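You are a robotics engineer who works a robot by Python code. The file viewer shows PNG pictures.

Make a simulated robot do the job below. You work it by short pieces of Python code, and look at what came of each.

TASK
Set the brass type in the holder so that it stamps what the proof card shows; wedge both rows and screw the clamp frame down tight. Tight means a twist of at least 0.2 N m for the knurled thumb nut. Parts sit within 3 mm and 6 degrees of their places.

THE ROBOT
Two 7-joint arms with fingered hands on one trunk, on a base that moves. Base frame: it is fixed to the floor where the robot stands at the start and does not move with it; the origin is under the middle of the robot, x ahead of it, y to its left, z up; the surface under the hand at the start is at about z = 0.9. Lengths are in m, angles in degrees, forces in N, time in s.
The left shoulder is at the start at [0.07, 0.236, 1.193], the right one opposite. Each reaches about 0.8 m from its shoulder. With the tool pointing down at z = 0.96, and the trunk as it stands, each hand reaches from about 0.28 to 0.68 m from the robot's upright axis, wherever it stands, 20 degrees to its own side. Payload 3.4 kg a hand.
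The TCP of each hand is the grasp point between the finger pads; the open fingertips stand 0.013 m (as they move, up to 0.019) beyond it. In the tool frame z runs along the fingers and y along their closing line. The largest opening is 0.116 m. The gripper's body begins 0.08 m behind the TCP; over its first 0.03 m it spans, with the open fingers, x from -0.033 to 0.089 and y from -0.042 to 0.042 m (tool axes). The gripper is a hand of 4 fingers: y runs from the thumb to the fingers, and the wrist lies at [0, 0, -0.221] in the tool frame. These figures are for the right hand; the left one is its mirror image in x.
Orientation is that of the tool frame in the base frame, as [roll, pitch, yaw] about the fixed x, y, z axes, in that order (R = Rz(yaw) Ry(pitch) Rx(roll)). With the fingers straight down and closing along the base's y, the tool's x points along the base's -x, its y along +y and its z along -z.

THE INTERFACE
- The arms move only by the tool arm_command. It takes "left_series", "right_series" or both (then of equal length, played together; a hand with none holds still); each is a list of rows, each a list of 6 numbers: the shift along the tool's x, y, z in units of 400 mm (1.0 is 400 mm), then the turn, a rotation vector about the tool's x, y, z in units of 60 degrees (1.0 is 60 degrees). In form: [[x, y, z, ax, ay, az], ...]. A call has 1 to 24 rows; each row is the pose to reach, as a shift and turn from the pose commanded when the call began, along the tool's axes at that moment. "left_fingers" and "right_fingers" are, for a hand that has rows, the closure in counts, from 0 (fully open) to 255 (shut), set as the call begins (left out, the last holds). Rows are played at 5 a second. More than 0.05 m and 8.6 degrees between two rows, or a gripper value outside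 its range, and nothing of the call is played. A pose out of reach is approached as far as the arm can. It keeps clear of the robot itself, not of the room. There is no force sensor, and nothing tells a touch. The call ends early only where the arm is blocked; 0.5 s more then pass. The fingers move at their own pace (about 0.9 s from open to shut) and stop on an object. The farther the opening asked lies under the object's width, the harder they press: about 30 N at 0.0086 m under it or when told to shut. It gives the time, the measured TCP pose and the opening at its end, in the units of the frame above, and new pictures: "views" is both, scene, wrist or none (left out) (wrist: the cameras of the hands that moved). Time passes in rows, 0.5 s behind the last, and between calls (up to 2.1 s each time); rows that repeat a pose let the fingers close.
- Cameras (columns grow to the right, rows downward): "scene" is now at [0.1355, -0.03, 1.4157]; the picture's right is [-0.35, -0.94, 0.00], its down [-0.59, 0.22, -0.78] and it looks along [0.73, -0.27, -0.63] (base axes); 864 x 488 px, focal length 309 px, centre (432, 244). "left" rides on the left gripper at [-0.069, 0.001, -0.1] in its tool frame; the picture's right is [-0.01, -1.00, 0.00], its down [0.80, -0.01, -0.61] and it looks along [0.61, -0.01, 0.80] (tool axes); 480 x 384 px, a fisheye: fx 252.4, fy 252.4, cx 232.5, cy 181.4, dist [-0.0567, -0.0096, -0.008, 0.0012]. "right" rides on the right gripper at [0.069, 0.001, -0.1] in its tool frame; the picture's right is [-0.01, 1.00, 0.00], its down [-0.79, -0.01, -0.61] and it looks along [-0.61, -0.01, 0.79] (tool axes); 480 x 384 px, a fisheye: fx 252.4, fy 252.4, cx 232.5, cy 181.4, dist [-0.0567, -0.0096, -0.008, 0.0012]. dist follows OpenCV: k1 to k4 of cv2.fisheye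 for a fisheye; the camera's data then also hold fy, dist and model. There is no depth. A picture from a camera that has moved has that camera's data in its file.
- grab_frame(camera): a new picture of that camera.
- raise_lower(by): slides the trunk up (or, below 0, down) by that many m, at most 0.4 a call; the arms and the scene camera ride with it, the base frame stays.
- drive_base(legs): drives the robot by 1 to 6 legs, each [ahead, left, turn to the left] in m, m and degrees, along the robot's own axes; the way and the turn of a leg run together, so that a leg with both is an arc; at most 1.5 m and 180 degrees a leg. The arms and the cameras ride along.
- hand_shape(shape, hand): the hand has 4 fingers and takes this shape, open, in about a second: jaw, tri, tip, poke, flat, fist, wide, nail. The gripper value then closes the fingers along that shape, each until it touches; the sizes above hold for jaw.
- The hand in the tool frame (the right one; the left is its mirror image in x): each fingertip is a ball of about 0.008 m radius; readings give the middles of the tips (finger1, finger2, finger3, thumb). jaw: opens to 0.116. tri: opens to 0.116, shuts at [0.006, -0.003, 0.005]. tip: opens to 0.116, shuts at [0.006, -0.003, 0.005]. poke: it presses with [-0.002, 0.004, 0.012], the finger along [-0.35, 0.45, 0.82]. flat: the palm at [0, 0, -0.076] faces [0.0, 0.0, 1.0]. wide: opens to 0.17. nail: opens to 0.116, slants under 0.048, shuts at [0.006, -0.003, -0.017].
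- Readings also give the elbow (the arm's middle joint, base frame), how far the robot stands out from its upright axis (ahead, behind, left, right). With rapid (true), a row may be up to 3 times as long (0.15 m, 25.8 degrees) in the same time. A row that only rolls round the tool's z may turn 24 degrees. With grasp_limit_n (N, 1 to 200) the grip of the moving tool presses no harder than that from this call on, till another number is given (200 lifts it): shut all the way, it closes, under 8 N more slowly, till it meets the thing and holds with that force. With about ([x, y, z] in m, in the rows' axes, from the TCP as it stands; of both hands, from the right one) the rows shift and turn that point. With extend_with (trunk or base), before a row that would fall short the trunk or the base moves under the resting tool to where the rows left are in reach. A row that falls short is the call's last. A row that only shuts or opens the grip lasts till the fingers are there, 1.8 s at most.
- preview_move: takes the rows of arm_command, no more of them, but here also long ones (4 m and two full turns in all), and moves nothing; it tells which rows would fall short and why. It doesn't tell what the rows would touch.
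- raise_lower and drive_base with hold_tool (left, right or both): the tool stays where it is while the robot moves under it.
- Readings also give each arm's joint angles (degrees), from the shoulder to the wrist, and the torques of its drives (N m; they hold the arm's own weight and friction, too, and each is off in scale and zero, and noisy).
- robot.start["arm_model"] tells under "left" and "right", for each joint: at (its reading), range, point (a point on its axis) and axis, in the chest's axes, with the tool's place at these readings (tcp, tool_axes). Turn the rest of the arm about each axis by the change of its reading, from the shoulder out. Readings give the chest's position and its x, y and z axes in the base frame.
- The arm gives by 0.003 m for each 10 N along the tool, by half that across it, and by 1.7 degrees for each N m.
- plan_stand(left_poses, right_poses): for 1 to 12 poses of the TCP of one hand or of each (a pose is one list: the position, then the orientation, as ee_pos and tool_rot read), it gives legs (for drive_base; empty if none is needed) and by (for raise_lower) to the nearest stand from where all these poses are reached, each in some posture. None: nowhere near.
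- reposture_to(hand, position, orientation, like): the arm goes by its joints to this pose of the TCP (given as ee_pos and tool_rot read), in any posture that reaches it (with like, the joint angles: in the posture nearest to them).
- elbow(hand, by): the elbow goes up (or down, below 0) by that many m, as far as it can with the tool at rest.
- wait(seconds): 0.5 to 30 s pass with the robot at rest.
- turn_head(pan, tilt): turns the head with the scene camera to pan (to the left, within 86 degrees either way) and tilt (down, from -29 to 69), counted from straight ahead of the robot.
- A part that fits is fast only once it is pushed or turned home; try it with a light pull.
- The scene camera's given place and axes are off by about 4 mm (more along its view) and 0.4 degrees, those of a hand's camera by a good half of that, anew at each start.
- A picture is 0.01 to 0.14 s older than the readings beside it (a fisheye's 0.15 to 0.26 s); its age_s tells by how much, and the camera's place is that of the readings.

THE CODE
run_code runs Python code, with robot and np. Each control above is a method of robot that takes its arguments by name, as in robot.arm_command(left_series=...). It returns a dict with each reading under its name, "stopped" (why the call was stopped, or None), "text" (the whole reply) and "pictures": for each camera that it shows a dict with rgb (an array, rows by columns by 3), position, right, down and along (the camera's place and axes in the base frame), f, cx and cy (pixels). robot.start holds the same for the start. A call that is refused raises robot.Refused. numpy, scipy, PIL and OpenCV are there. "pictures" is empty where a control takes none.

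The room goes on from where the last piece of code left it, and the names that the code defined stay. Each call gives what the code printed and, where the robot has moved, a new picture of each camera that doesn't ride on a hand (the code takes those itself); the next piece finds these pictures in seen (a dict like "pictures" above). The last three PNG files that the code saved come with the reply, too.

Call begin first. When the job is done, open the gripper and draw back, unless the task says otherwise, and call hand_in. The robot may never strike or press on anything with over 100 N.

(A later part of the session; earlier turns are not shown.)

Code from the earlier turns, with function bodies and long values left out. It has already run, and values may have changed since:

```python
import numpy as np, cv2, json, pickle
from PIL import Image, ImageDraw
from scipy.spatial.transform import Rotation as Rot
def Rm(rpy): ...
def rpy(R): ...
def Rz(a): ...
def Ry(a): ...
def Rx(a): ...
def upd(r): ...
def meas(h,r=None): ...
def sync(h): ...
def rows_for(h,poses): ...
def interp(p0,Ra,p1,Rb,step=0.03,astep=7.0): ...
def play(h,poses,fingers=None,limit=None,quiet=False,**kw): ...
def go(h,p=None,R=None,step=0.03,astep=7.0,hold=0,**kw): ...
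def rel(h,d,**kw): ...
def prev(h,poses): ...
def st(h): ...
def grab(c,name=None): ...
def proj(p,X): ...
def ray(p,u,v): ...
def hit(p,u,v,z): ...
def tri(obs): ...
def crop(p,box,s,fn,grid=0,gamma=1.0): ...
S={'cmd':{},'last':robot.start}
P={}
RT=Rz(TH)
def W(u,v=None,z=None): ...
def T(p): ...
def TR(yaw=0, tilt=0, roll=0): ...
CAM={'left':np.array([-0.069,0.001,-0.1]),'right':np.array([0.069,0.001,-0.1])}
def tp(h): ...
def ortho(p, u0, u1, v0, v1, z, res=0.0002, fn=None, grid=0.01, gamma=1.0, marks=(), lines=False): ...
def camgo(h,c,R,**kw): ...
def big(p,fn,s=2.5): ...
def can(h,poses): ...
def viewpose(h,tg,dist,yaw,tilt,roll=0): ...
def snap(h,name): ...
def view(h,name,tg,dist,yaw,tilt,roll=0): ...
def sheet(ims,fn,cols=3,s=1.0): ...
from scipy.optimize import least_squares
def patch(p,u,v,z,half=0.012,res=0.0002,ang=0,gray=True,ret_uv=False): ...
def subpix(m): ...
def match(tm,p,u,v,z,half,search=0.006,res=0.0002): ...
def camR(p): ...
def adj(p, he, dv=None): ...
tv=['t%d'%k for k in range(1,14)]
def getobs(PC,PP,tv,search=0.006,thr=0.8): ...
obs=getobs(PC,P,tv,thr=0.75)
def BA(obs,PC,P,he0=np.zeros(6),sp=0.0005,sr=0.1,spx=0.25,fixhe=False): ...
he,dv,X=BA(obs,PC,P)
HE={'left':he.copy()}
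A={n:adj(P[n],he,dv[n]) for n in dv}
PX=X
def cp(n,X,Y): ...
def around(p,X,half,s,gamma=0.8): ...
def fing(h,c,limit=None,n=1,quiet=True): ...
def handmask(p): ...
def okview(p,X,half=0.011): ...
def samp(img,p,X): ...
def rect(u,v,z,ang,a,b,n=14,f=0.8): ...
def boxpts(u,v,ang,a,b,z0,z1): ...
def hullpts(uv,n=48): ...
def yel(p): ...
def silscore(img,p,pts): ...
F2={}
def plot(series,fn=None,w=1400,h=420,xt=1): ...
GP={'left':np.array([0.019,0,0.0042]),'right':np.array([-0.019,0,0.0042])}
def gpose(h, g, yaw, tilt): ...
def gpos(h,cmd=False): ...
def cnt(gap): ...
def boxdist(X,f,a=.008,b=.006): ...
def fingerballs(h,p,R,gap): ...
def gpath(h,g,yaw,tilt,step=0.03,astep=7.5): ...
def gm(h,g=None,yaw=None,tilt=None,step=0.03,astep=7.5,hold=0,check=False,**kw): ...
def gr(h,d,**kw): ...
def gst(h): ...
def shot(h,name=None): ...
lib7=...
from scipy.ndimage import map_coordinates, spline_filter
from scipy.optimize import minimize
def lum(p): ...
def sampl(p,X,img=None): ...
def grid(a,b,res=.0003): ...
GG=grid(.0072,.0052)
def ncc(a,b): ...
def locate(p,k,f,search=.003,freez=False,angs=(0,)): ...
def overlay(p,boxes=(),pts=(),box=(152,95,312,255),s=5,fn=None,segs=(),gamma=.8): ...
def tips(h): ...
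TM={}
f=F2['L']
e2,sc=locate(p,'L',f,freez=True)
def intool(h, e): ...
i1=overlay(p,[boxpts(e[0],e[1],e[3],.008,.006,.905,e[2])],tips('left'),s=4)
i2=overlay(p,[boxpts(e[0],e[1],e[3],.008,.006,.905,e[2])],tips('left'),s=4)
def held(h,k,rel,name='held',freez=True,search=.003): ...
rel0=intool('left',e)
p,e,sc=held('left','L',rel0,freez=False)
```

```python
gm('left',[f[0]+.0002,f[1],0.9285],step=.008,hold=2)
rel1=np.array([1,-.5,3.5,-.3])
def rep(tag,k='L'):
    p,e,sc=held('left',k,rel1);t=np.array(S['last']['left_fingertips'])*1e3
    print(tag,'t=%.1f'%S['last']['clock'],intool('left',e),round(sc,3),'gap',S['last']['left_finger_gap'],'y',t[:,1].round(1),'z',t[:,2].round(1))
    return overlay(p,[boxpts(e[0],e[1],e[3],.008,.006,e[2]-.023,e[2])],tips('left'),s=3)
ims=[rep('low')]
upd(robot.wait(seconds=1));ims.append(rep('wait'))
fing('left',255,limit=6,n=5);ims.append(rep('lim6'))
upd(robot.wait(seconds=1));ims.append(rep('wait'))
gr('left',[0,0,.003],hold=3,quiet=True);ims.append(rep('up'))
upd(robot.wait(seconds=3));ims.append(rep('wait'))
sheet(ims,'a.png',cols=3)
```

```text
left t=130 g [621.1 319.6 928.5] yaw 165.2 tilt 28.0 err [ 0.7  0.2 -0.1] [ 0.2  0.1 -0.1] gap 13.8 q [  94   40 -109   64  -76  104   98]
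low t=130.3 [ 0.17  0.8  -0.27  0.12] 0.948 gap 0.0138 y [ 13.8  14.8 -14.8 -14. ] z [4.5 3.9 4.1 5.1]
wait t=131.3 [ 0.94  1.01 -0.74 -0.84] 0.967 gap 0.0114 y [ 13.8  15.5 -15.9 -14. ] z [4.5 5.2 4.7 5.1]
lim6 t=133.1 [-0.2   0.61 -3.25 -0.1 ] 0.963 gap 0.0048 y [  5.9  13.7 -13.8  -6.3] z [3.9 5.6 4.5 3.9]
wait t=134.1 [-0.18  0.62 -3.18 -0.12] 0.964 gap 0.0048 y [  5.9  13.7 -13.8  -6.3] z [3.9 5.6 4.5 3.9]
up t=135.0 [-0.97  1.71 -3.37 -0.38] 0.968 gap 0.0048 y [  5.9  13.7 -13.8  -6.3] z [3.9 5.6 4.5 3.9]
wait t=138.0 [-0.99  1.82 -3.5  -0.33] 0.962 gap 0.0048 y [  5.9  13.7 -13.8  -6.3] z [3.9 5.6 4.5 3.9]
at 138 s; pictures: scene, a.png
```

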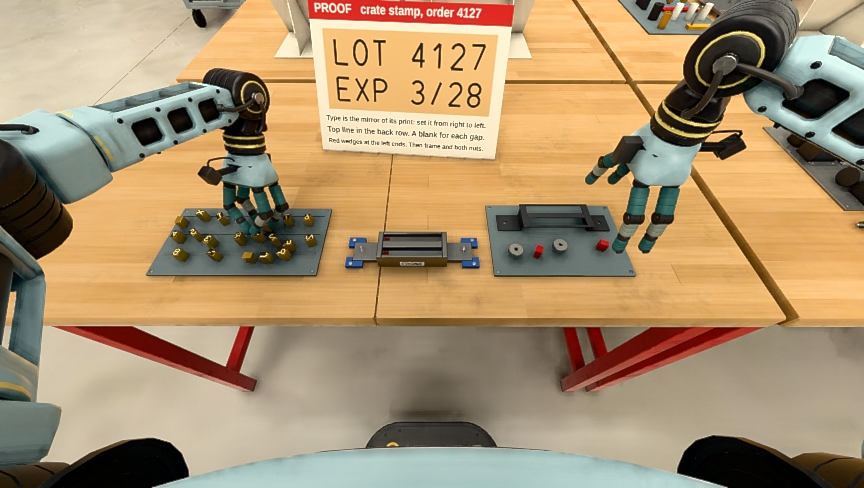

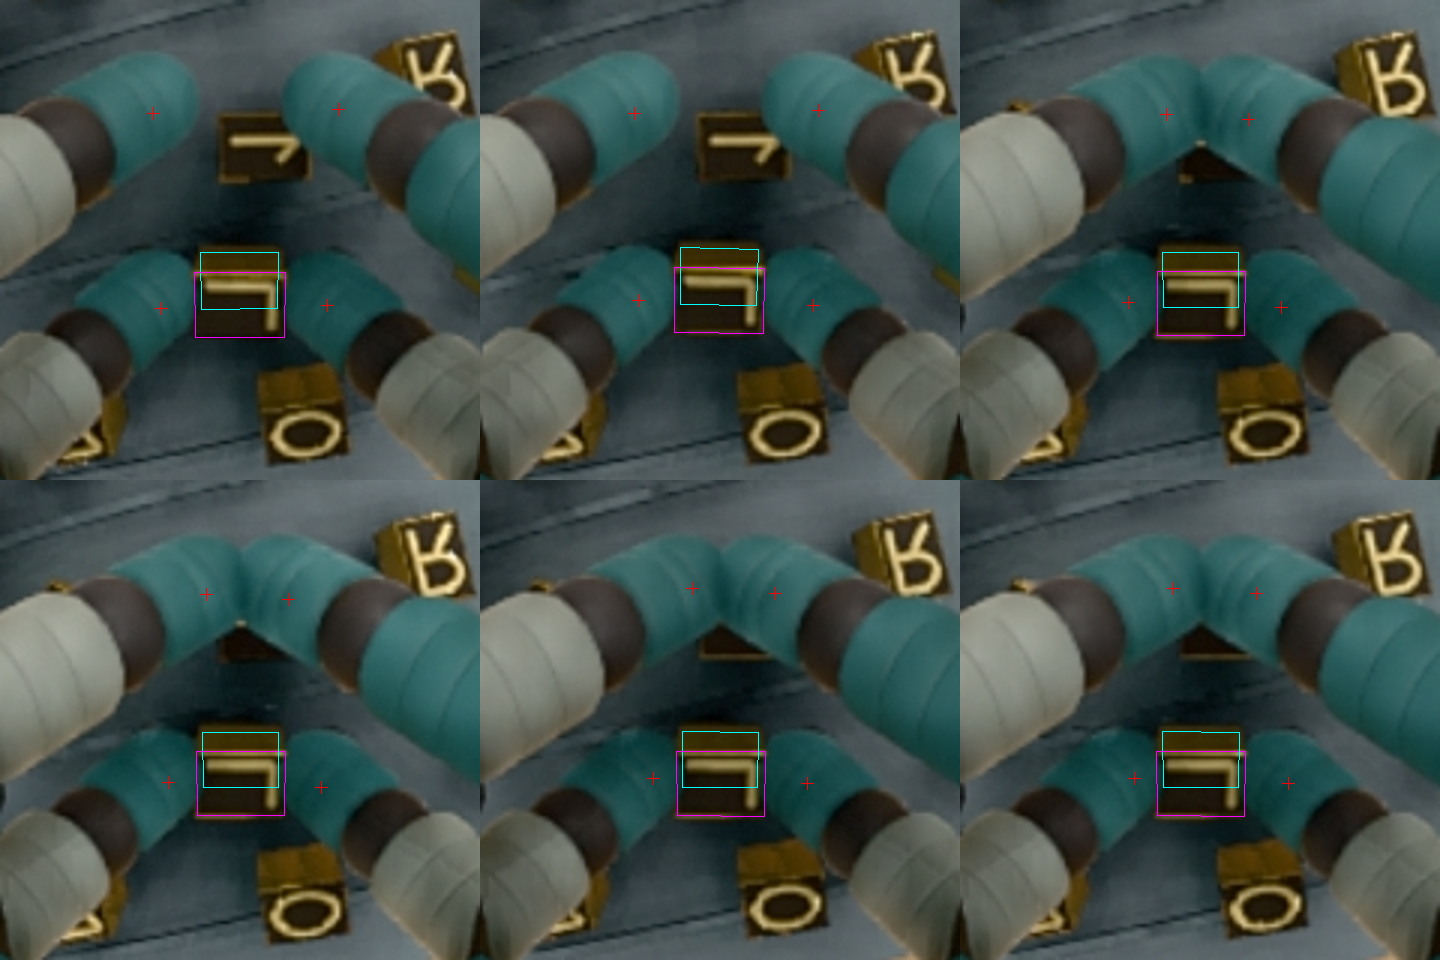

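```python
sheet([crop(P[n],(202,170,262,220),11,None,grid=5,gamma=.6) for n in ['pre2','g','held']],'a.png',cols=2)
r=robot.grab_frame(camera='left');print([k for k in r.keys()]);print(r['text'])
for n in ['pre','pre2','g','held','t1','t5','h4']:
    p,R=P[n]['tool'];print(n,R.T@(P[n]['position']-p)*1e3,np.round((R.T@camR(P[n])).T.ravel(),4))
```

```text
['stopped', 'text', 'taken', 'pictures']
taken
pre [-68.7276   0.8208 -99.5679] [-0.0072 -1.     -0.0001  0.7948 -0.0056 -0.6068  0.6068 -0.0045  0.7948]
pre2 [-71.0537  -0.1389 -98.3226] [-0.0094 -1.      0.0011  0.7954 -0.0081 -0.606   0.606  -0.0049  0.7955]
g [-71.0537  -0.1389 -98.3226] [-0.0095 -1.      0.0011  0.7952 -0.0082 -0.6063  0.6063 -0.0049  0.7952]
held [-69.9146   2.7988 -98.7143] [-0.0083 -1.      0.0004  0.7943 -0.0068 -0.6075  0.6075 -0.0048  0.7943]
t1 [ -67.1584    1.5279 -100.9587] [-0.01   -0.9999  0.0007  0.7958 -0.0084 -0.6055  0.6054 -0.0055  0.7959]
t5 [ -67.1863    0.0079 -100.8221] [-0.0097 -1.      0.0004  0.7953 -0.008  -0.6062  0.6062 -0.0056  0.7953]
h4 [-67.7849   0.5988 -98.3625] [-0.01   -0.9999  0.0028  0.7947 -0.0097 -0.607   0.607  -0.0038  0.7947]
at 138 s; pictures: a.png
```

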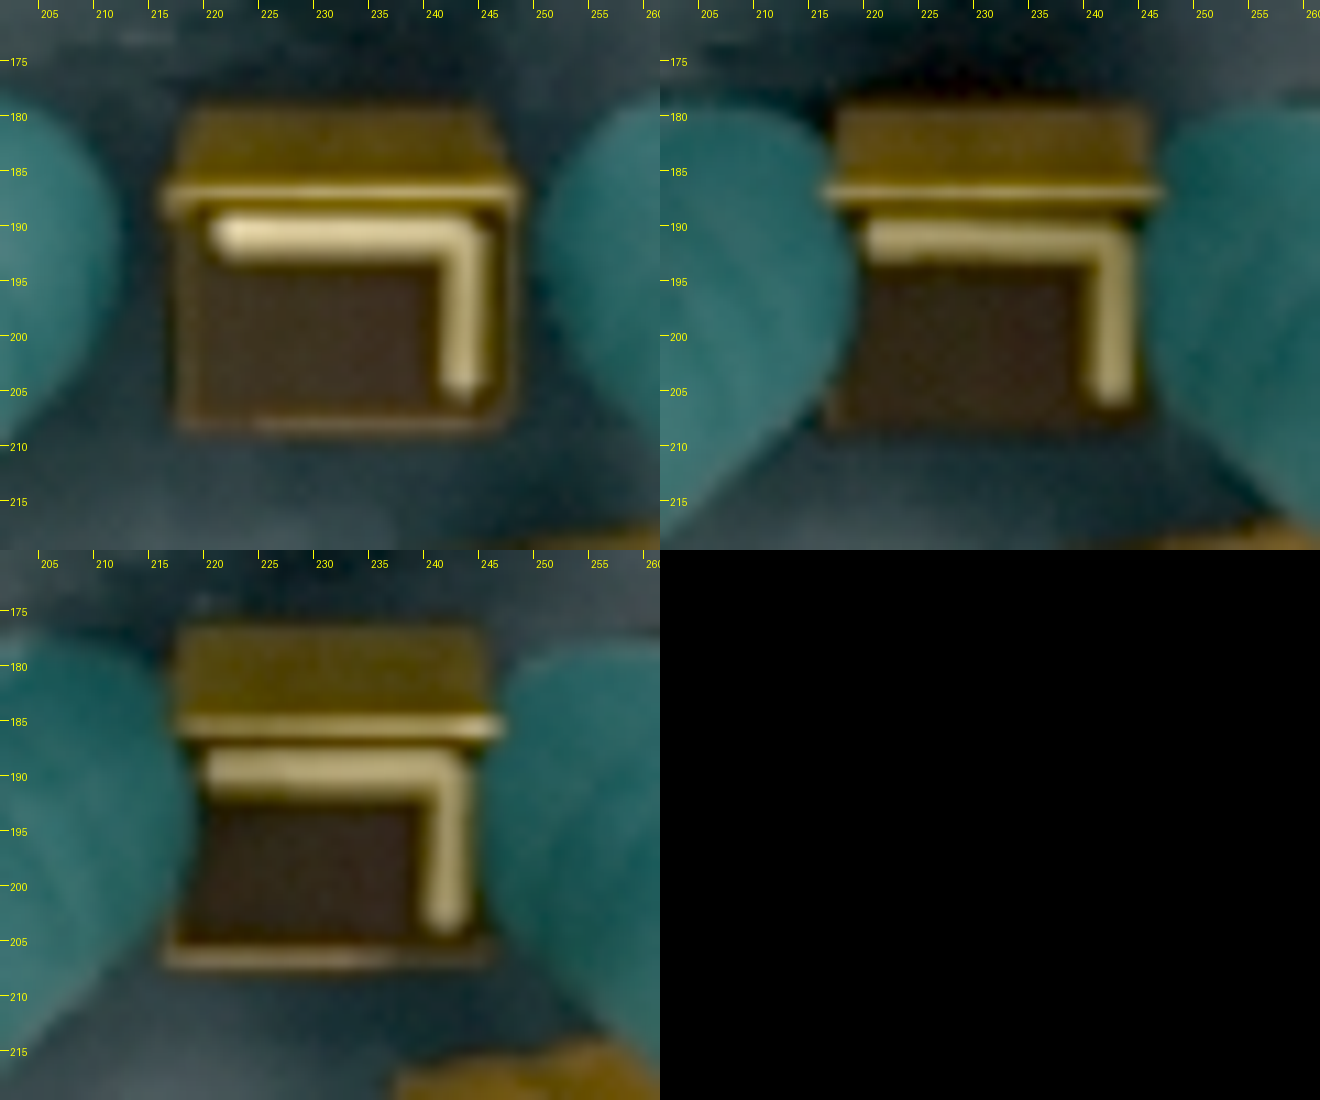

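```python
lib8=r'''
def camtool(h):
    ps=[p for p in P.values() if p.get('h')==h]
    return Rot.from_matrix([p['tool'][1].T@camR(p) for p in ps]).mean().as_matrix()
def toolof(h,p):
    # tool pose implied by an adjusted picture
    he=HE[h];Rc=camR(p)@Rot.from_rotvec(he[3:]).as_matrix().T
    R=Rc@CT[h].T
    return p['position']-Rc@he[:3]-R@CAM[h],R
def gcam(h,p):
    t,R=toolof(h,p);return T(t+R@GP[h])
def yawcam(h,p):
    t,R=toolof(h,p);y=T(R[:,1]);a=np.degrees(np.arctan2(y[1],y[0]))-90-(180 if h=='right' else 0)
    y0=S['g'][h][1];return y0+(a-y0+180)%360-180
def relto(h,p,e):
    yaw=yawcam(h,p)
    return np.round(np.r_[Rz(yaw).T@(e[:3]-gcam(h,p))*1e3,(e[3]-yaw)%180-90],2)
'''
open('lib8.py','w').write(lib8);exec(lib8)
CT={h:camtool(h) for h in ('left','right')}
print(CT)
for n in ['pre','pre2','g']:
    e,sc=locate(A[n],'L',f);print(n,relto('left',A[n],e),gcam('left',A[n])*1e3)
gm('left',[f[0],f[1],0.985],step=.012)
gm('left',[0.60,0.22,0.995],0,28,check=True)
gm('left',[0.5807,0.01,0.985],-90.45,28,check=True)
gm('left',[0.5807,0.0,0.965],hold=2,step=.01)
p=shot('left','hov');big(p,'a.png',2.8)
```

```text
{'left': array([[-0.0094,  0.7948,  0.6068],
       [-1.    , -0.0079, -0.0051],
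       [ 0.0008, -0.6068,  0.7948]]), 'right': array([[-0.0083, -0.7947, -0.607 ],
       [ 1.    , -0.0061, -0.0057],
       [ 0.0008, -0.607 ,  0.7947]])}
pre [ -0.88   0.22 -16.54  -0.6 ] [620.4551 319.9668 944.9368]
pre2 [-1.43 -0.45  4.79  0.24] [619.2886 320.9463 923.6078]
g [-1.59  0.07  5.08 -0.46] [619.6056 320.8472 923.3183]
left t=140 g [620.9 319.6 985. ] yaw 165.2 tilt 28.0 err [0.1 0.8 0.1] [ 0.2 -0.  -0.1] gap 4.8 q [ 101   40 -110   66  -73  110   99]
left t=145 g [600. 220. 995.] yaw 0.0 tilt 28.0 err [ 0.1  0.6 -0.3] [-0.1  0.2 -0.1] gap 4.7 q [ 115   63 -115  125 -108   68  -23]
left t=148 g [580.7  10.  985. ] yaw -90.5 tilt 28.0 err [-1.2 -0.3 -0.2] [-0.2  0.1 -0.1] gap 4.7 q [  99   34 -101  102  -71   57 -119]
left t=149 g [580.7   0.  965. ] yaw -90.5 tilt 28.0 err [ 2.1 -0.3 -0.8] [-0.2  0.3 -0.2] gap 4.7 q [  97   32 -102  100  -73   55 -118]
at 149 s; pictures: scene, a.png
```

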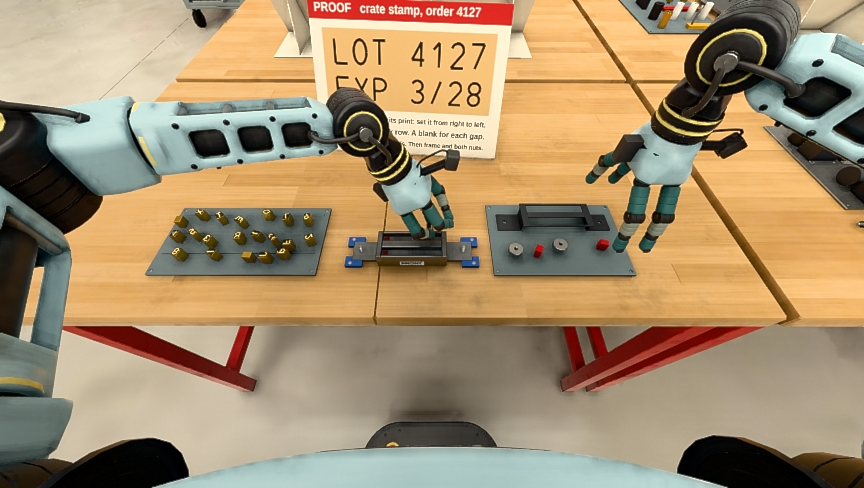

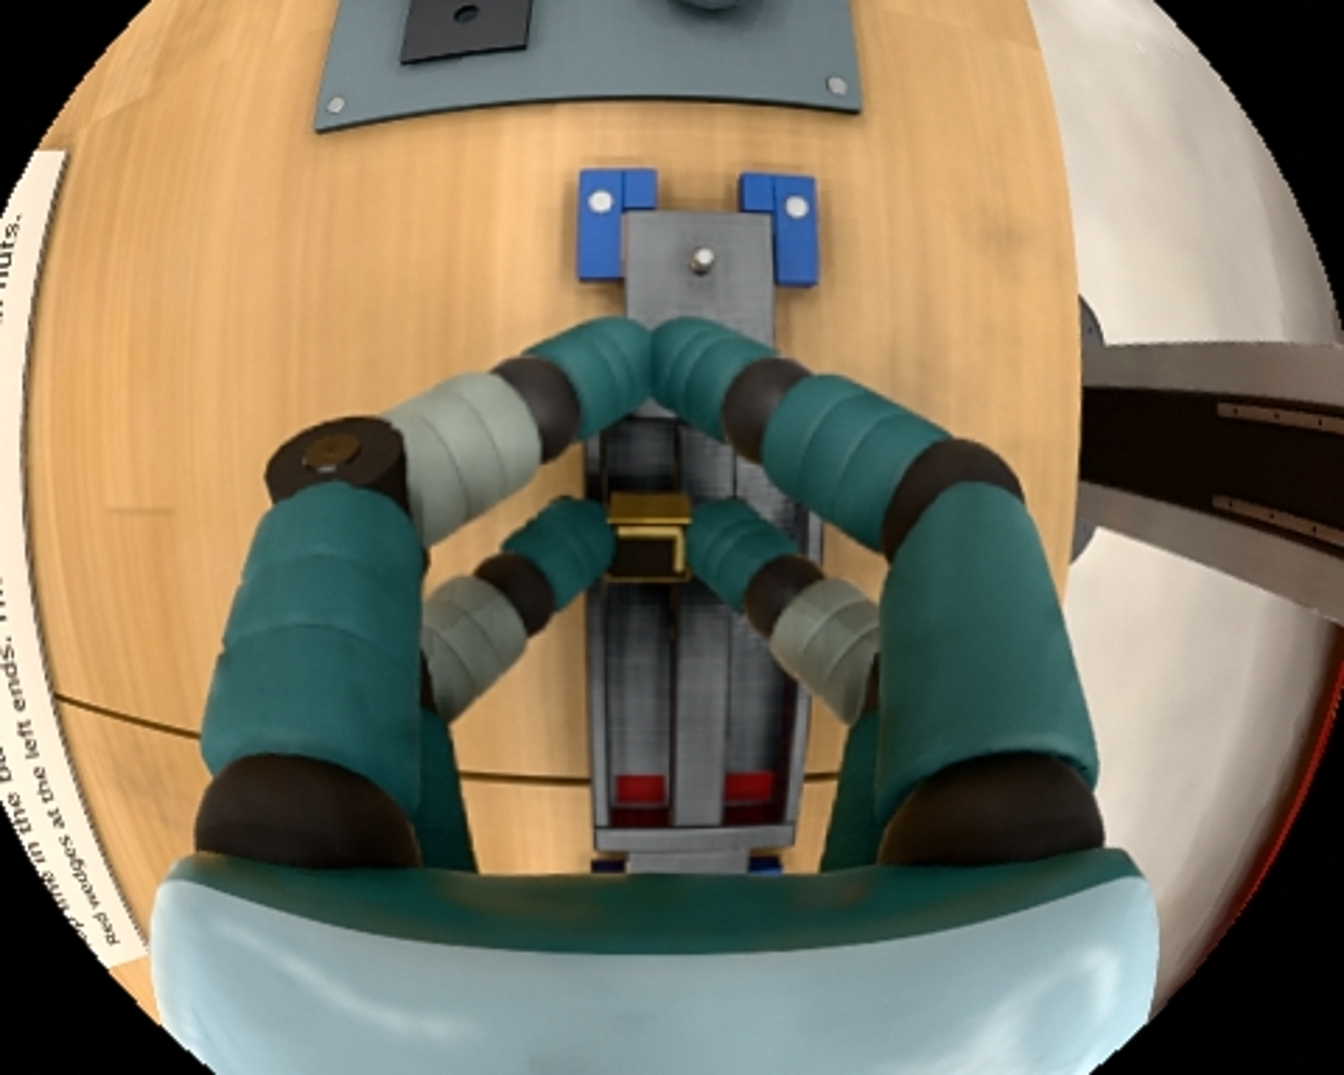

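```python
ims=[]
for n in ['h6','h7','h8','h9','h5','hov']:
    ims.append(ortho(A[n],0.52,0.615,-0.135,-0.04,0.909,res=.00025))
for n in ['h7','h8','h9']:
    ims.append(ortho(A[n],0.52,0.615,0.09,0.185,0.909,res=.00025))
sheet(ims,'a.png',cols=3)
```

```text
at 149 s; pictures: a.png
```

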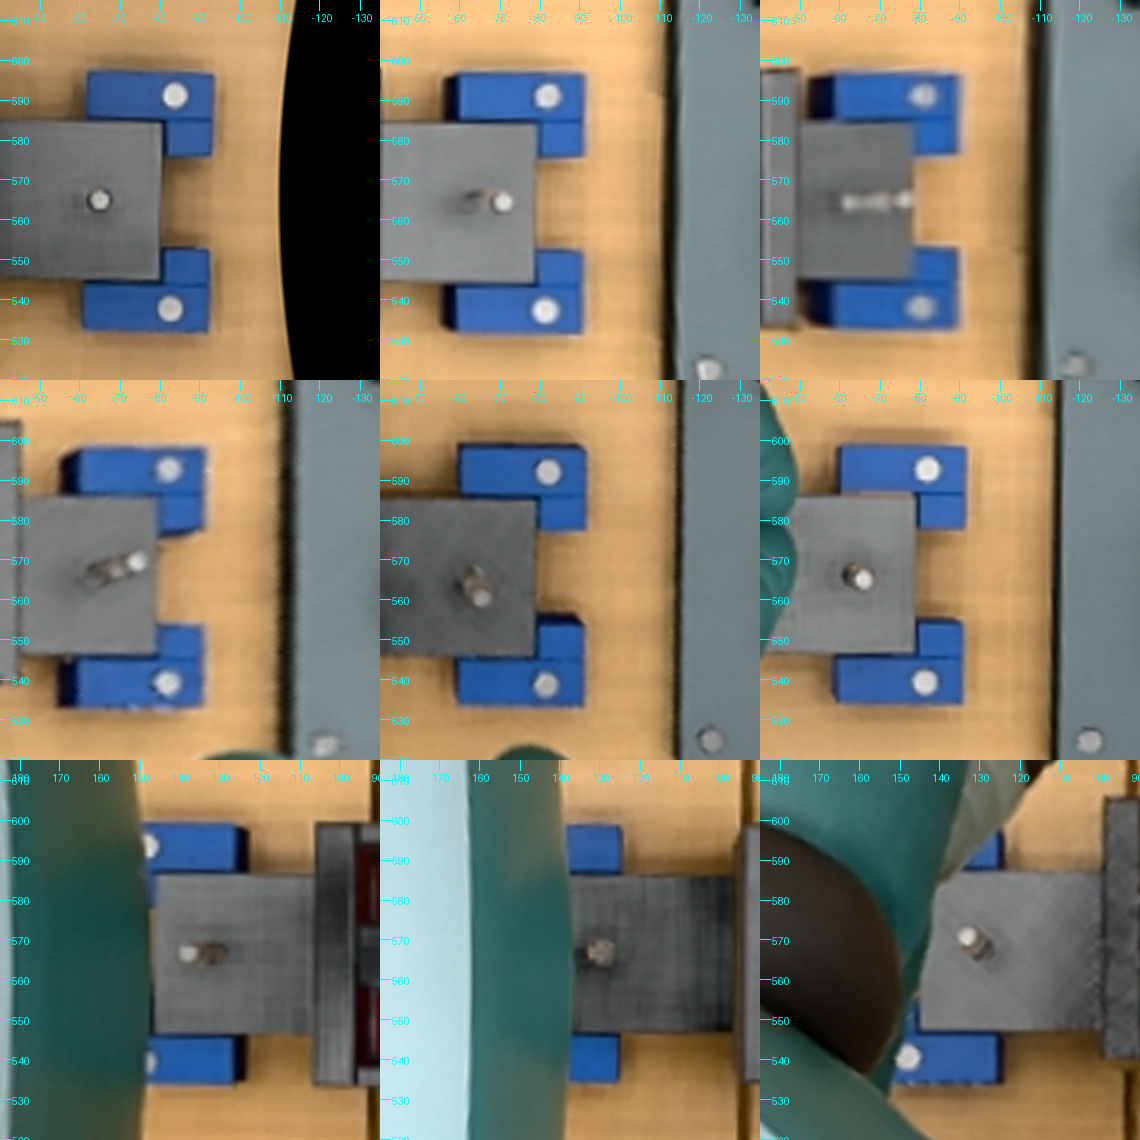

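```python
lib9=r'''
def disk(p,X,r,search=.003,chan=0,thr=.7,inv=False):
    half=r+.0016;res=.0002;n=int(round(half/res));a=np.arange(-n,n+1)*res
    tm=np.clip((r-np.hypot(*np.meshgrid(a,a)))/.001+.5,0,1).astype(np.float32)
    if inv: tm=1-tm
    uv=proj(p,W(X))[0]
    if not(8<uv[0]<472 and 8<uv[1]<300) or np.hypot(uv[0]-232.5,uv[1]-181.4)>238: return None
    im=patch(p,*X,half=n*res+search,res=res,gray=False).astype(np.float32)[...,chan].copy()
    m=cv2.matchTemplate(im,tm,cv2.TM_CCOEFF_NORMED);s=subpix(m)
    if s is None or s[2]<thr: return None
    c=(m.shape[0]-1)/2
    return proj(p,W(X[0]-(s[0]-c)*res,X[1]-(s[1]-c)*res,X[2]))[0],s[2]
def redmark(p,X,search=.003,thr=.8):
    res=.0002;a=np.arange(-42,43)*res;b=np.arange(-32,33)*res
    tm=(np.clip((.007-abs(a))/.001+.5,0,1)[:,None]*np.clip((.005-abs(b))/.001+.5,0,1)[None]).astype(np.float32)
    uv=proj(p,W(X))[0]
    if not(8<uv[0]<472 and 8<uv[1]<296): return None
    o=T(p['position']);d=(o-X)/(o[2]-X[2])*.012
    if abs(d[0])>2.2e-3 or d[1]>2e-3: return None
    im=patch(p,*X,half=.0084+search,res=res,gray=False).astype(np.float32);im=(im[...,0]-im[...,1]).copy()
    m=cv2.matchTemplate(im,tm,cv2.TM_CCOEFF_NORMED);s=subpix(m)
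    if s is None or s[2]<thr: return None
    return proj(p,W(X[0]-(s[0]-(m.shape[0]-1)/2)*res,X[1]-(s[1]-(m.shape[1]-1)/2)*res,X[2]))[0],s[2]
def lmobs(p,LM,skip=(),search=.003):
    o={}
    for k,X in LM.items():
        if k in skip: continue
        if k[:3]=='red': m=redmark(p,X,search)
        elif k[:2]=='st': m=disk(p,X,.002,search,thr=.8)
        else: m=disk(p,X,.003,search,thr=.85)
        if m: o[k]=m[0]
    return o
def register(p,LM,skip=(),sp=.0007,sr=.15,verbose=False):
    o=lmobs(p,LM,skip);ks=list(o)
    if len(ks)<2: print('few landmarks',ks); return p
    X=np.array([W(LM[k]) for k in ks]);uv=np.array([o[k] for k in ks])
    def f(x): return np.r_[(proj(adj(p,np.zeros(6),x),X)-uv).ravel()/.2,x[:3]/sp,x[3:]/np.radians(sr)]
    s=least_squares(f,np.zeros(6),x_scale=.001,loss='soft_l1',f_scale=2)
    q=adj(p,np.zeros(6),s.x);q['reg']=(ks,T(s.x[:3])*1e3,np.degrees(T(s.x[3:])),np.abs(proj(q,X)-uv).max())
    if verbose: print('reg',ks,np.round(q['reg'][1],1),np.round(q['reg'][2],2),'max px %.2f'%q['reg'][3])
    return q
'''
open('lib9.py','w').write(lib9);exec(lib9)
LM={'RB':(592,-82,908),'RF':(538.5,-81.5,908),'LB':(593.5,148,908),'LF':(540,148,908),'PF':(524.5,-122.5,904),'PB':(682,-121.5,904),'stR':(565.7,-63,923.7),'stL':(567.3,129.5,923.7),'redB':(581.3,81,921.5),'redF':(550.6,81.2,921.5),'TB':(677,216,904),'TF':(524,216,904)}
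for k,uv in (('TB',(1093,57)),('TF',(1091,999))):
    X=np.array([.67-uv[1]*.00014,.375-uv[0]*.00014,.925]);u=proj(P['t1'],W(X))[0];LM[k]=T(hit(A['t1'],*u,.904))*1e3
LM['PB']=T(hit(A['hov'],336/2.8-.5,104/2.8-.5,.904))*1e3
LM={k:np.array(v)/1e3 for k,v in LM.items()};print(LM)
hv=['h%d'%i for i in range(1,10)]+['hov']
ob2=[]
for n in hv+tv:
    o=lmobs(A[n],LM,search=.004);print(n,list(o))
    ob2+=[(k,n,uv,1) for k,uv in o.items()]
PCall={k:PX[k] for k in PX if k[0]!='b'};PCall.update(LM)
he2,dv2,X2=BA(obs+ob2,PCall,P,he0=he)
for k in LM:
    if k in X2: print(k,np.round(X2[k]*1e3,1),sum(o[0]==k for o in ob2))
print((X2['L']-PX['L'])*1e3,(X2['8']-PX['8'])*1e3)
for n in hv: 
    if n in dv2: print(n,np.round(T(dv2[n][:3])*1e3,2),np.round(np.degrees(T(dv2[n][3:])),2))
```

```text
{'RB': array([ 0.592, -0.082,  0.908]), 'RF': array([ 0.5385, -0.0815,  0.908 ]), 'LB': array([0.5935, 0.148 , 0.908 ]), 'LF': array([0.54 , 0.148, 0.908]), 'PF': array([ 0.5245, -0.1225,  0.904 ]), 'PB': array([ 0.678 , -0.1273,  0.904 ]), 'stR': array([ 0.5657, -0.063 ,  0.9237]), 'stL': array([0.5673, 0.1295, 0.9237]), 'redB': array([0.5813, 0.081 , 0.9215]), 'redF': array([0.5506, 0.0812, 0.9215]), 'TB': array([0.6702, 0.2147, 0.904 ]), 'TF': array([0.5246, 0.2158, 0.904 ])}
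h1 ['stL', 'redB', 'redF', 'TB']
h2 ['stL', 'redB', 'redF', 'TB', 'TF']
h3 ['PB', 'TB']
h4 ['stL', 'TB']
h5 ['RB', 'RF', 'LB', 'LF', 'stR']
h6 ['RB', 'RF', 'LB', 'LF', 'stR', 'redB', 'redF']
h7 ['RB', 'RF', 'PF', 'stR', 'redB', 'redF']
h8 ['RB', 'RF', 'redB', 'redF']
h9 ['RB', 'RF', 'LF', 'PF', 'stR', 'stL', 'redF']
hov ['RB', 'RF', 'PF', 'PB', 'stR', 'redB', 'redF']
t1 ['TB', 'TF']
t2 ['LB', 'LF']
t3 ['LB']
t4 []
t5 ['LB', 'LF']
t6 ['TB']
t7 ['TB', 'TF']
t8 ['LB', 'LF']
t9 ['LB', 'LF']
t10 ['LB']
t11 ['LB', 'LF', 'TF']
t12 ['LB', 'LF', 'stL', 'TB']
t13 ['TB', 'TF']
rms px 0.09088752797851081 med 0.0525937048299312
he mm [0.8079 0.3357 2.4656] deg [-0.1577 -0.0174  0.1078] sd [0.2263 0.2699 0.5327] [0.0582 0.0464 0.0562]
RB [591.7 -82.  908.3] 6
RF [538.3 -81.6 908.4] 6
LB [593.8 147.4 908.4] 10
LF [540.4 148.  908.6] 9
PF [ 522.5 -124.5  905.4] 3
PB [ 676.5 -125.9  904.9] 2
stR [565.3 -63.1 923.3] 5
stL [567.1 129.1 923.4] 5
redB [581.8  81.3 921.2] 6
redF [550.7  81.5 921.4] 7
TB [669.3 215.2 905.5] 9
TF [525.3 216.3 905.3] 5
[ 0.0279 -0.052  -0.1755] [-0.4285 -0.3623 -0.3153]
h1 [-0.43 -0.44  0.09] [-0.05  0.04  0.  ]
h2 [0.47 0.02 0.07] [ 0.01 -0.07  0.04]
h3 [-0.35  0.2  -0.11] [0.05 0.05 0.02]
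h4 [ 0.12 -0.46 -0.06] [-0.06 -0.03  0.01]
h5 [-0.16  0.01  0.43] [ 0.03  0.03 -0.03]
h6 [-0.06  0.74 -0.13] [0.09 0.01 0.44]
h7 [ 0.48 -0.55 -0.72] [-0.02 -0.07 -0.07]
h8 [0.34 0.46 0.77] [-0.07 -0.04 -0.04]
h9 [-0.02  0.11 -0.28] [ 0.08  0.04 -0.27]
hov [-0.84 -0.07  0.56] [0.   0.09 0.06]
at 149 s; pictures: none, as the robot has not moved
```

```python
HE['left']=he2.copy()
for n in dv2: A[n]=adj(P[n],he2,dv2[n])
LM={k:X2[k] for k in LM}
HC=np.array([.5661,.033,0]);HY=-0.52
def H(a,b=None,z=None):
    X=np.array(a,float) if b is None else np.array([a,b,z],float)
    return X@Rz(HY).T+HC
def toH(X): return (np.array(X)-HC)@Rz(HY)
s1=[];s2=[];s3=[]
us=np.arange(-.033,.033,.0001)
for n in ['h2','h7','h1','h8','h6']:
    g=A[n]['rgb'].astype(float).mean(2)
    for s,rg in ((s1,(-.045,-.02)),(s3,(.02,.04))):
        s.append((us*1e3,np.mean([samp(g,A[n],H(np.stack([us,np.full(len(us),v),np.full(len(us),.933)],1))) for v in np.linspace(*rg,20)],0),n))
for side in (-1,1):
    vv=np.arange(.044,.068,.00005)*side;s=[]
    for n in ['h2','h7','h1','h8','h6','hov']:
        g=A[n]['rgb'].astype(float).mean(2)
        s.append((vv*1e3,np.mean([samp(g,A[n],H(np.stack([np.full(len(vv),u),vv,np.full(len(vv),.933)],1))) for u in np.linspace(.011,.02,10)],0),n))
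    s2.append(plot(s,w=700,h=360))
sheet(s2,'t.png',cols=2)
sheet([plot(s1,h=360),plot(s3,h=360),Image.open('t.png')],'a.png',cols=1)
for n in ['h2','h7','h1','h8','h6','hov']: print(n,toH(T(A[n]['position']))*1e3)
```

```text
h2 [  -1.3914    0.4521 1097.5079]
h7 [  -2.1619    1.7682 1101.4212]
h1 [  -2.5285    1.0951 1117.63  ]
h8 [  -3.7135   78.002  1106.0751]
h6 [  -1.4105  -89.4916 1099.635 ]
hov [  14.6181  -61.4996 1095.1831]
at 149 s; pictures: t.png, a.png
```

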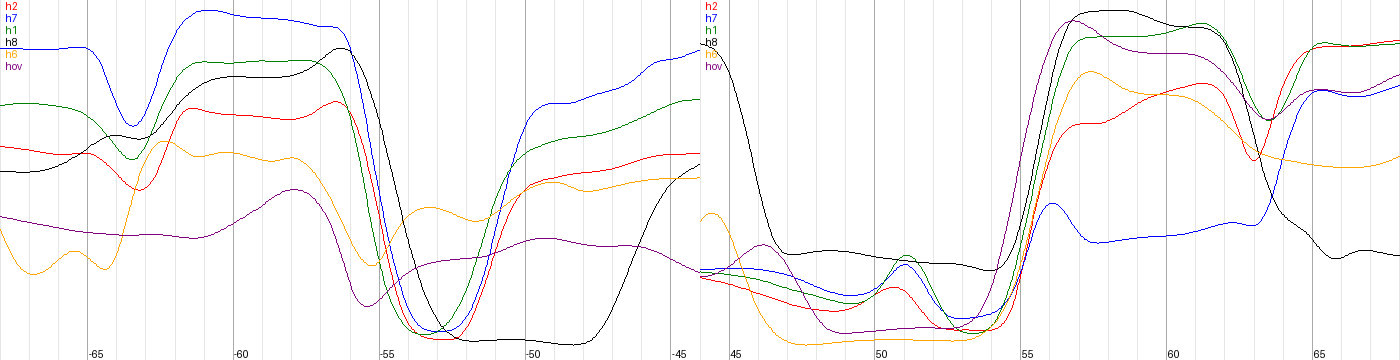

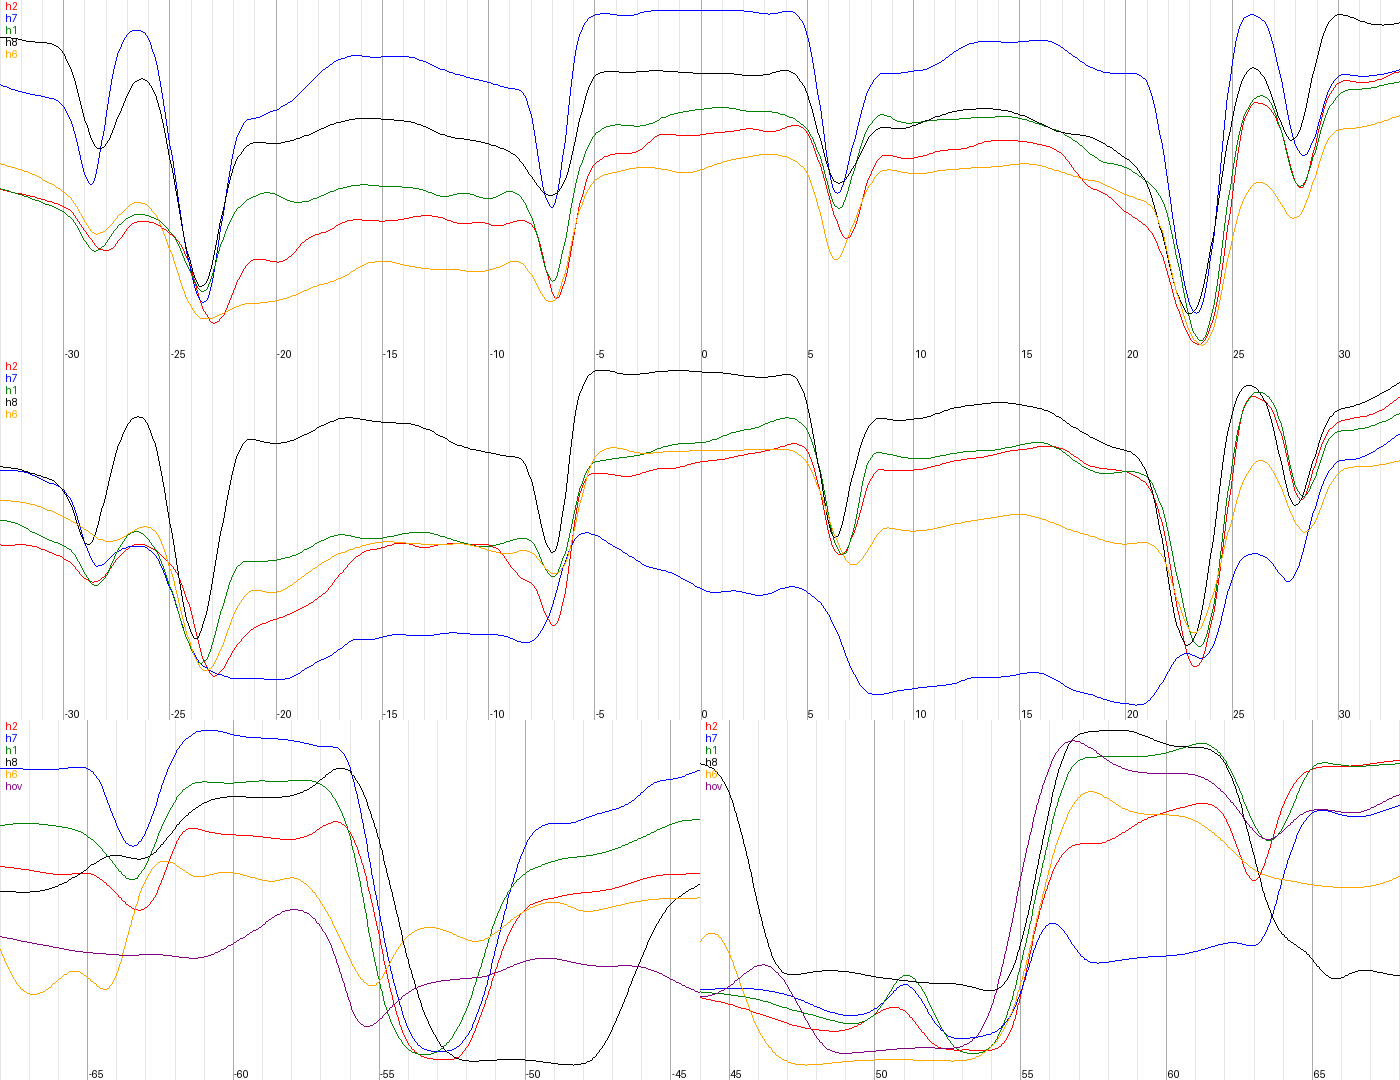

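```python
lib10=r'''
PH=.0238
def yelmap(p):
    a=p['rgb'].astype(float); return (a[...,0]-a[...,2])/(a.sum(2)/3+20)
def foot(p,e,yaw,ph=PH,hw=.008,hd=.006):
    # offset (lean, side) of the foot against the top, from the lower edge of the face seen by the camera
    Ym=spline_filter(yelmap(p));d=Rz(e[3]-90)@[1,0,0];s=Rz(e[3]-90)@[0,1,0]
    if d@(Rz(yaw)@[1,0,0])<0: d,s=-d,-s
    b=np.array([e[0],e[1],e[2]-ph])+d*hd
    ts=np.arange(-.0035,.005,.0001)
    pr=np.mean([sampl(p,b+s*w+ts[:,None]*d,Ym) for w in np.linspace(-.004,.004,9)],0)
    g=-np.gradient(pr);i=np.argmax(g);dl=ts[i];con=pr[max(0,i-10)]-pr[min(len(pr)-1,i+10)]
    ws=np.arange(-.012,.012,.0001)
    pr=np.mean([sampl(p,b+d*(dl-t)+ws[:,None]*s,Ym) for t in (.0006,.0009,.0012)],0)
    g=np.gradient(pr);i0=np.argmax(g[:80]);i1=160+np.argmin(g[160:])
    return dl,(ws[i0]+ws[i1])/2,ws[i1]-ws[i0],con,d,s
def hsegs():
    z=.933;o=[]
    for a in(-.0238,-.0073,.0073,.0238): o.append((H(a-.00015,-.0545,z),H(a-.00015,.0547,z)))
    for b in(-.0545,.0547): o.append((H(-.0238,b,z),H(.0238,b,z)))
    return o
def findtop(h,p,k,rel,search=.003):
    g=gcam(h,p);yaw=yawcam(h,p)
    f=np.r_[g+Rz(yaw)@np.array(rel[:3])/1e3,yaw+90+rel[3]]
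    return locate(p,k,f,search=search)
def look(h,k,rel,name='hov',s=5,reg=True,quiet=False):
    p=shot(h,name)
    if reg: p=register(p,LM,verbose=not quiet);A[name]=p
    e,sc=findtop(h,p,k,rel)
    ph=PH-.0033*(k[0]=='b')
    dl,ds,w,con,d,sd=foot(p,e,yawcam(h,p),ph)
    ft=e[:3]+d*dl+sd*ds-[0,0,ph]
    B=boxpts(e[0],e[1],e[3],.008,.006,e[2]-ph,e[2]);B[:4]+=d*dl+sd*ds
    if not quiet: print('  top',np.round(toH(e[:3])*1e3,1),'ang %.1f'%((e[3]-HY+90)%180-90),'foot',np.round(toH(ft)*1e3,1),'w %.1f con %.2f'%(w*1e3,con),'rel',relto(h,p,e),'ncc %.2f'%sc)
    im=overlay(p,[B],segs=hsegs() if reg else (),box=(182,140,282,240),s=s,gamma=.65)
    return dict(p=p,e=e,top=toH(e[:3]),foot=toH(ft),ang=(e[3]-HY+90)%180-90,sc=sc,im=im,con=con,w=w,dl=dl,ds=ds,rel=relto(h,p,e))
'''
open('lib10.py','w').write(lib10);exec(lib10)
o=look('left','L',[-1,0,3.5,0],s=9);o['im'].save('a.png')
print(gcam('left',o['p']))
```

```text
reg ['RB', 'RF', 'PF', 'PB', 'stR', 'redB', 'redF'] [-0.9 -0.1  0.6] [0.01 0.08 0.07] max px 0.17
  top [ 13.6 -32.7 967.7] ang -0.3 foot [ 14.7 -34.6 943.9] w 19.5 con 0.84 rel [-1.06  0.08  3.5  -0.23] ncc 0.95
[ 0.5793 -0.0009  0.9642]
at 149 s; pictures: a.png
```

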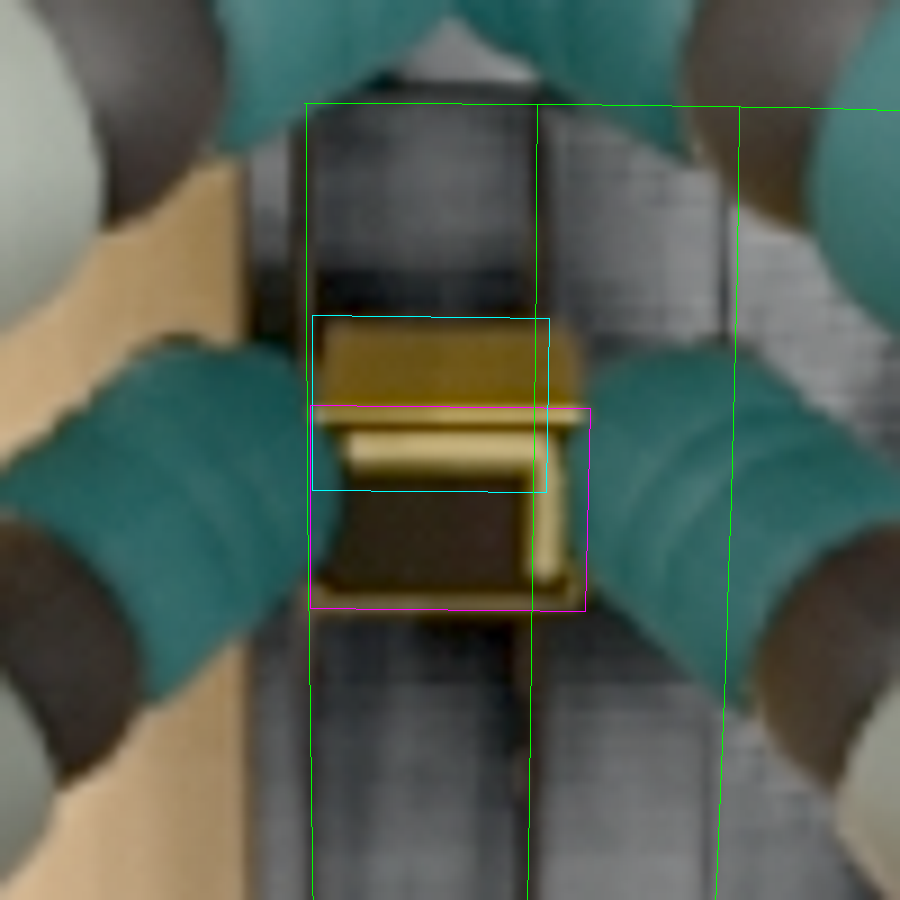

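```python
lib11=r'''
def yelmap(p):
    a=p['rgb'].astype(float); return (a[...,0]+a[...,1])/2-a[...,2]
'''
open('lib11.py','w').write(lib11);exec(lib11)
for n in ['pre','pre2','g']:
    p=adj(P[n],HE['left']);e,sc=locate(p,'L',F2['L']);print(n,np.round(np.array(foot(p,e,165)[:4])*[1e3,1e3,1e3,1],2))
o=look('left','L',[-1,0,3.5,0],s=9);o['im'].save('a.png')
```

```text
pre [-0.3   0.15 16.7  38.25]
pre2 [-0.3  -0.   17.   29.69]
g [-0.   -0.1  17.   29.49]
reg ['RB', 'RF', 'PF', 'PB', 'stR', 'redB', 'redF'] [-0.9 -0.1  0.6] [0.01 0.08 0.06] max px 0.18
  top [ 13.6 -32.7 967.7] ang -0.3 foot [ 13.4 -34.  943.9] w 17.0 con 40.73 rel [-1.06  0.08  3.5  -0.23] ncc 0.95
at 149 s; pictures: a.png
```

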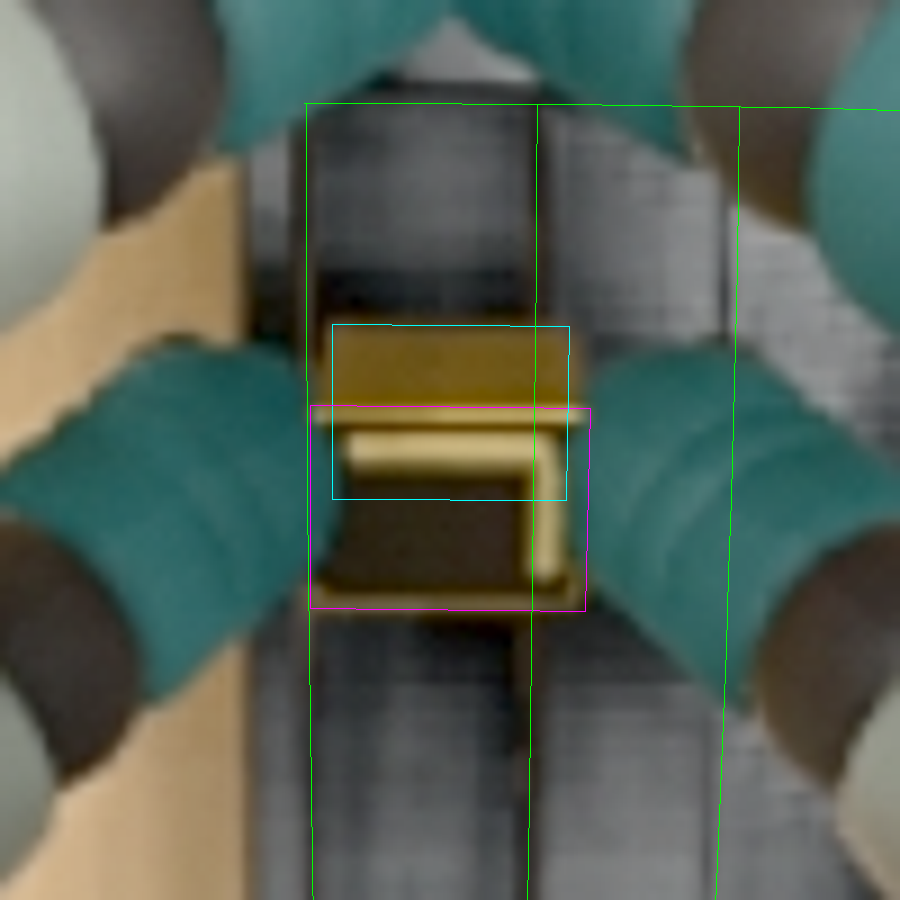

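```python
def hmove(h,d,**kw): return gr(h,Rz(HY)@np.array(d,float),**kw)
gm('left',tilt=25.5,quiet=True)
hmove('left',[.01535-.0135,-.0465+.0327,-.005],step=.008,hold=2)
o=look('left','L',o['rel'],s=7);ims=[o['im']]
for i in range(2):
    d=[.01535-(o['top'][0]+o['foot'][0])/2,-.0468-o['foot'][1],.9365-o['foot'][2]]
    print('corr',np.round(np.array(d)*1e3,1))
    hmove('left',d,hold=2)
    o=look('left','L',o['rel'],s=7)
ims.append(o['im']);sheet(ims,'a.png',cols=2)
```

```text
left t=151 g [582.4 -13.8 960. ] yaw -90.5 tilt 25.5 err [ 1.  -1.1 -0.1] [ 0.1 -0.1 -0.1] gap 4.7 q [  99   27 -104   98  -73   56 -116]
reg ['RB', 'RF', 'PF', 'PB', 'stR', 'redB', 'redF'] [-0.  -0.7 -1.7] [-0.06  0.05 -0.12] max px 0.14
  top [ 15.2 -47.2 961.8] ang -0.2 foot [ 15.1 -48.  938. ] w 16.9 con 38.56 rel [-0.92  0.08  3.5  -0.09] ncc 0.97
corr [ 0.2  1.2 -1.5]
left t=153 g [582.6 -12.6 958.5] yaw -90.5 tilt 25.5 err [ 0.8  0.3 -0.5] [-0.  -0.1 -0. ] gap 4.7 q [  99   28 -104   98  -73   55 -116]
reg ['RB', 'RF', 'PF', 'PB', 'stR', 'redB', 'redF'] [ 0.1 -1.6 -0.5] [-0.    0.03 -0.11] max px 0.17
  top [ 15.5 -46.  960.3] ang -0.0 foot [ 15.4 -46.2 936.5] w 17.0 con 45.30 rel [-0.92  0.09  3.5   0.07] ncc 0.97
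corr [-0.1 -0.6 -0. ]
left t=153 g [582.5 -13.2 958.5] yaw -90.5 tilt 25.5 err [ 1.7  0.4 -0.4] [-0.  -0.1 -0. ] gap 4.7 q [  98   27 -104   98  -73   55 -116]
reg ['RB', 'RF', 'PF', 'PB', 'stR', 'redB'] [-0.1  0.2 -0.4] [-0.01 -0.02  0.08] max px 0.11
  top [ 15.6 -45.8 960.1] ang -0.1 foot [ 15.4 -46.6 936.3] w 16.9 con 37.01 rel [-0.9   0.08  3.5  -0.06] ncc 0.97
at 153 s; pictures: scene, a.png
```

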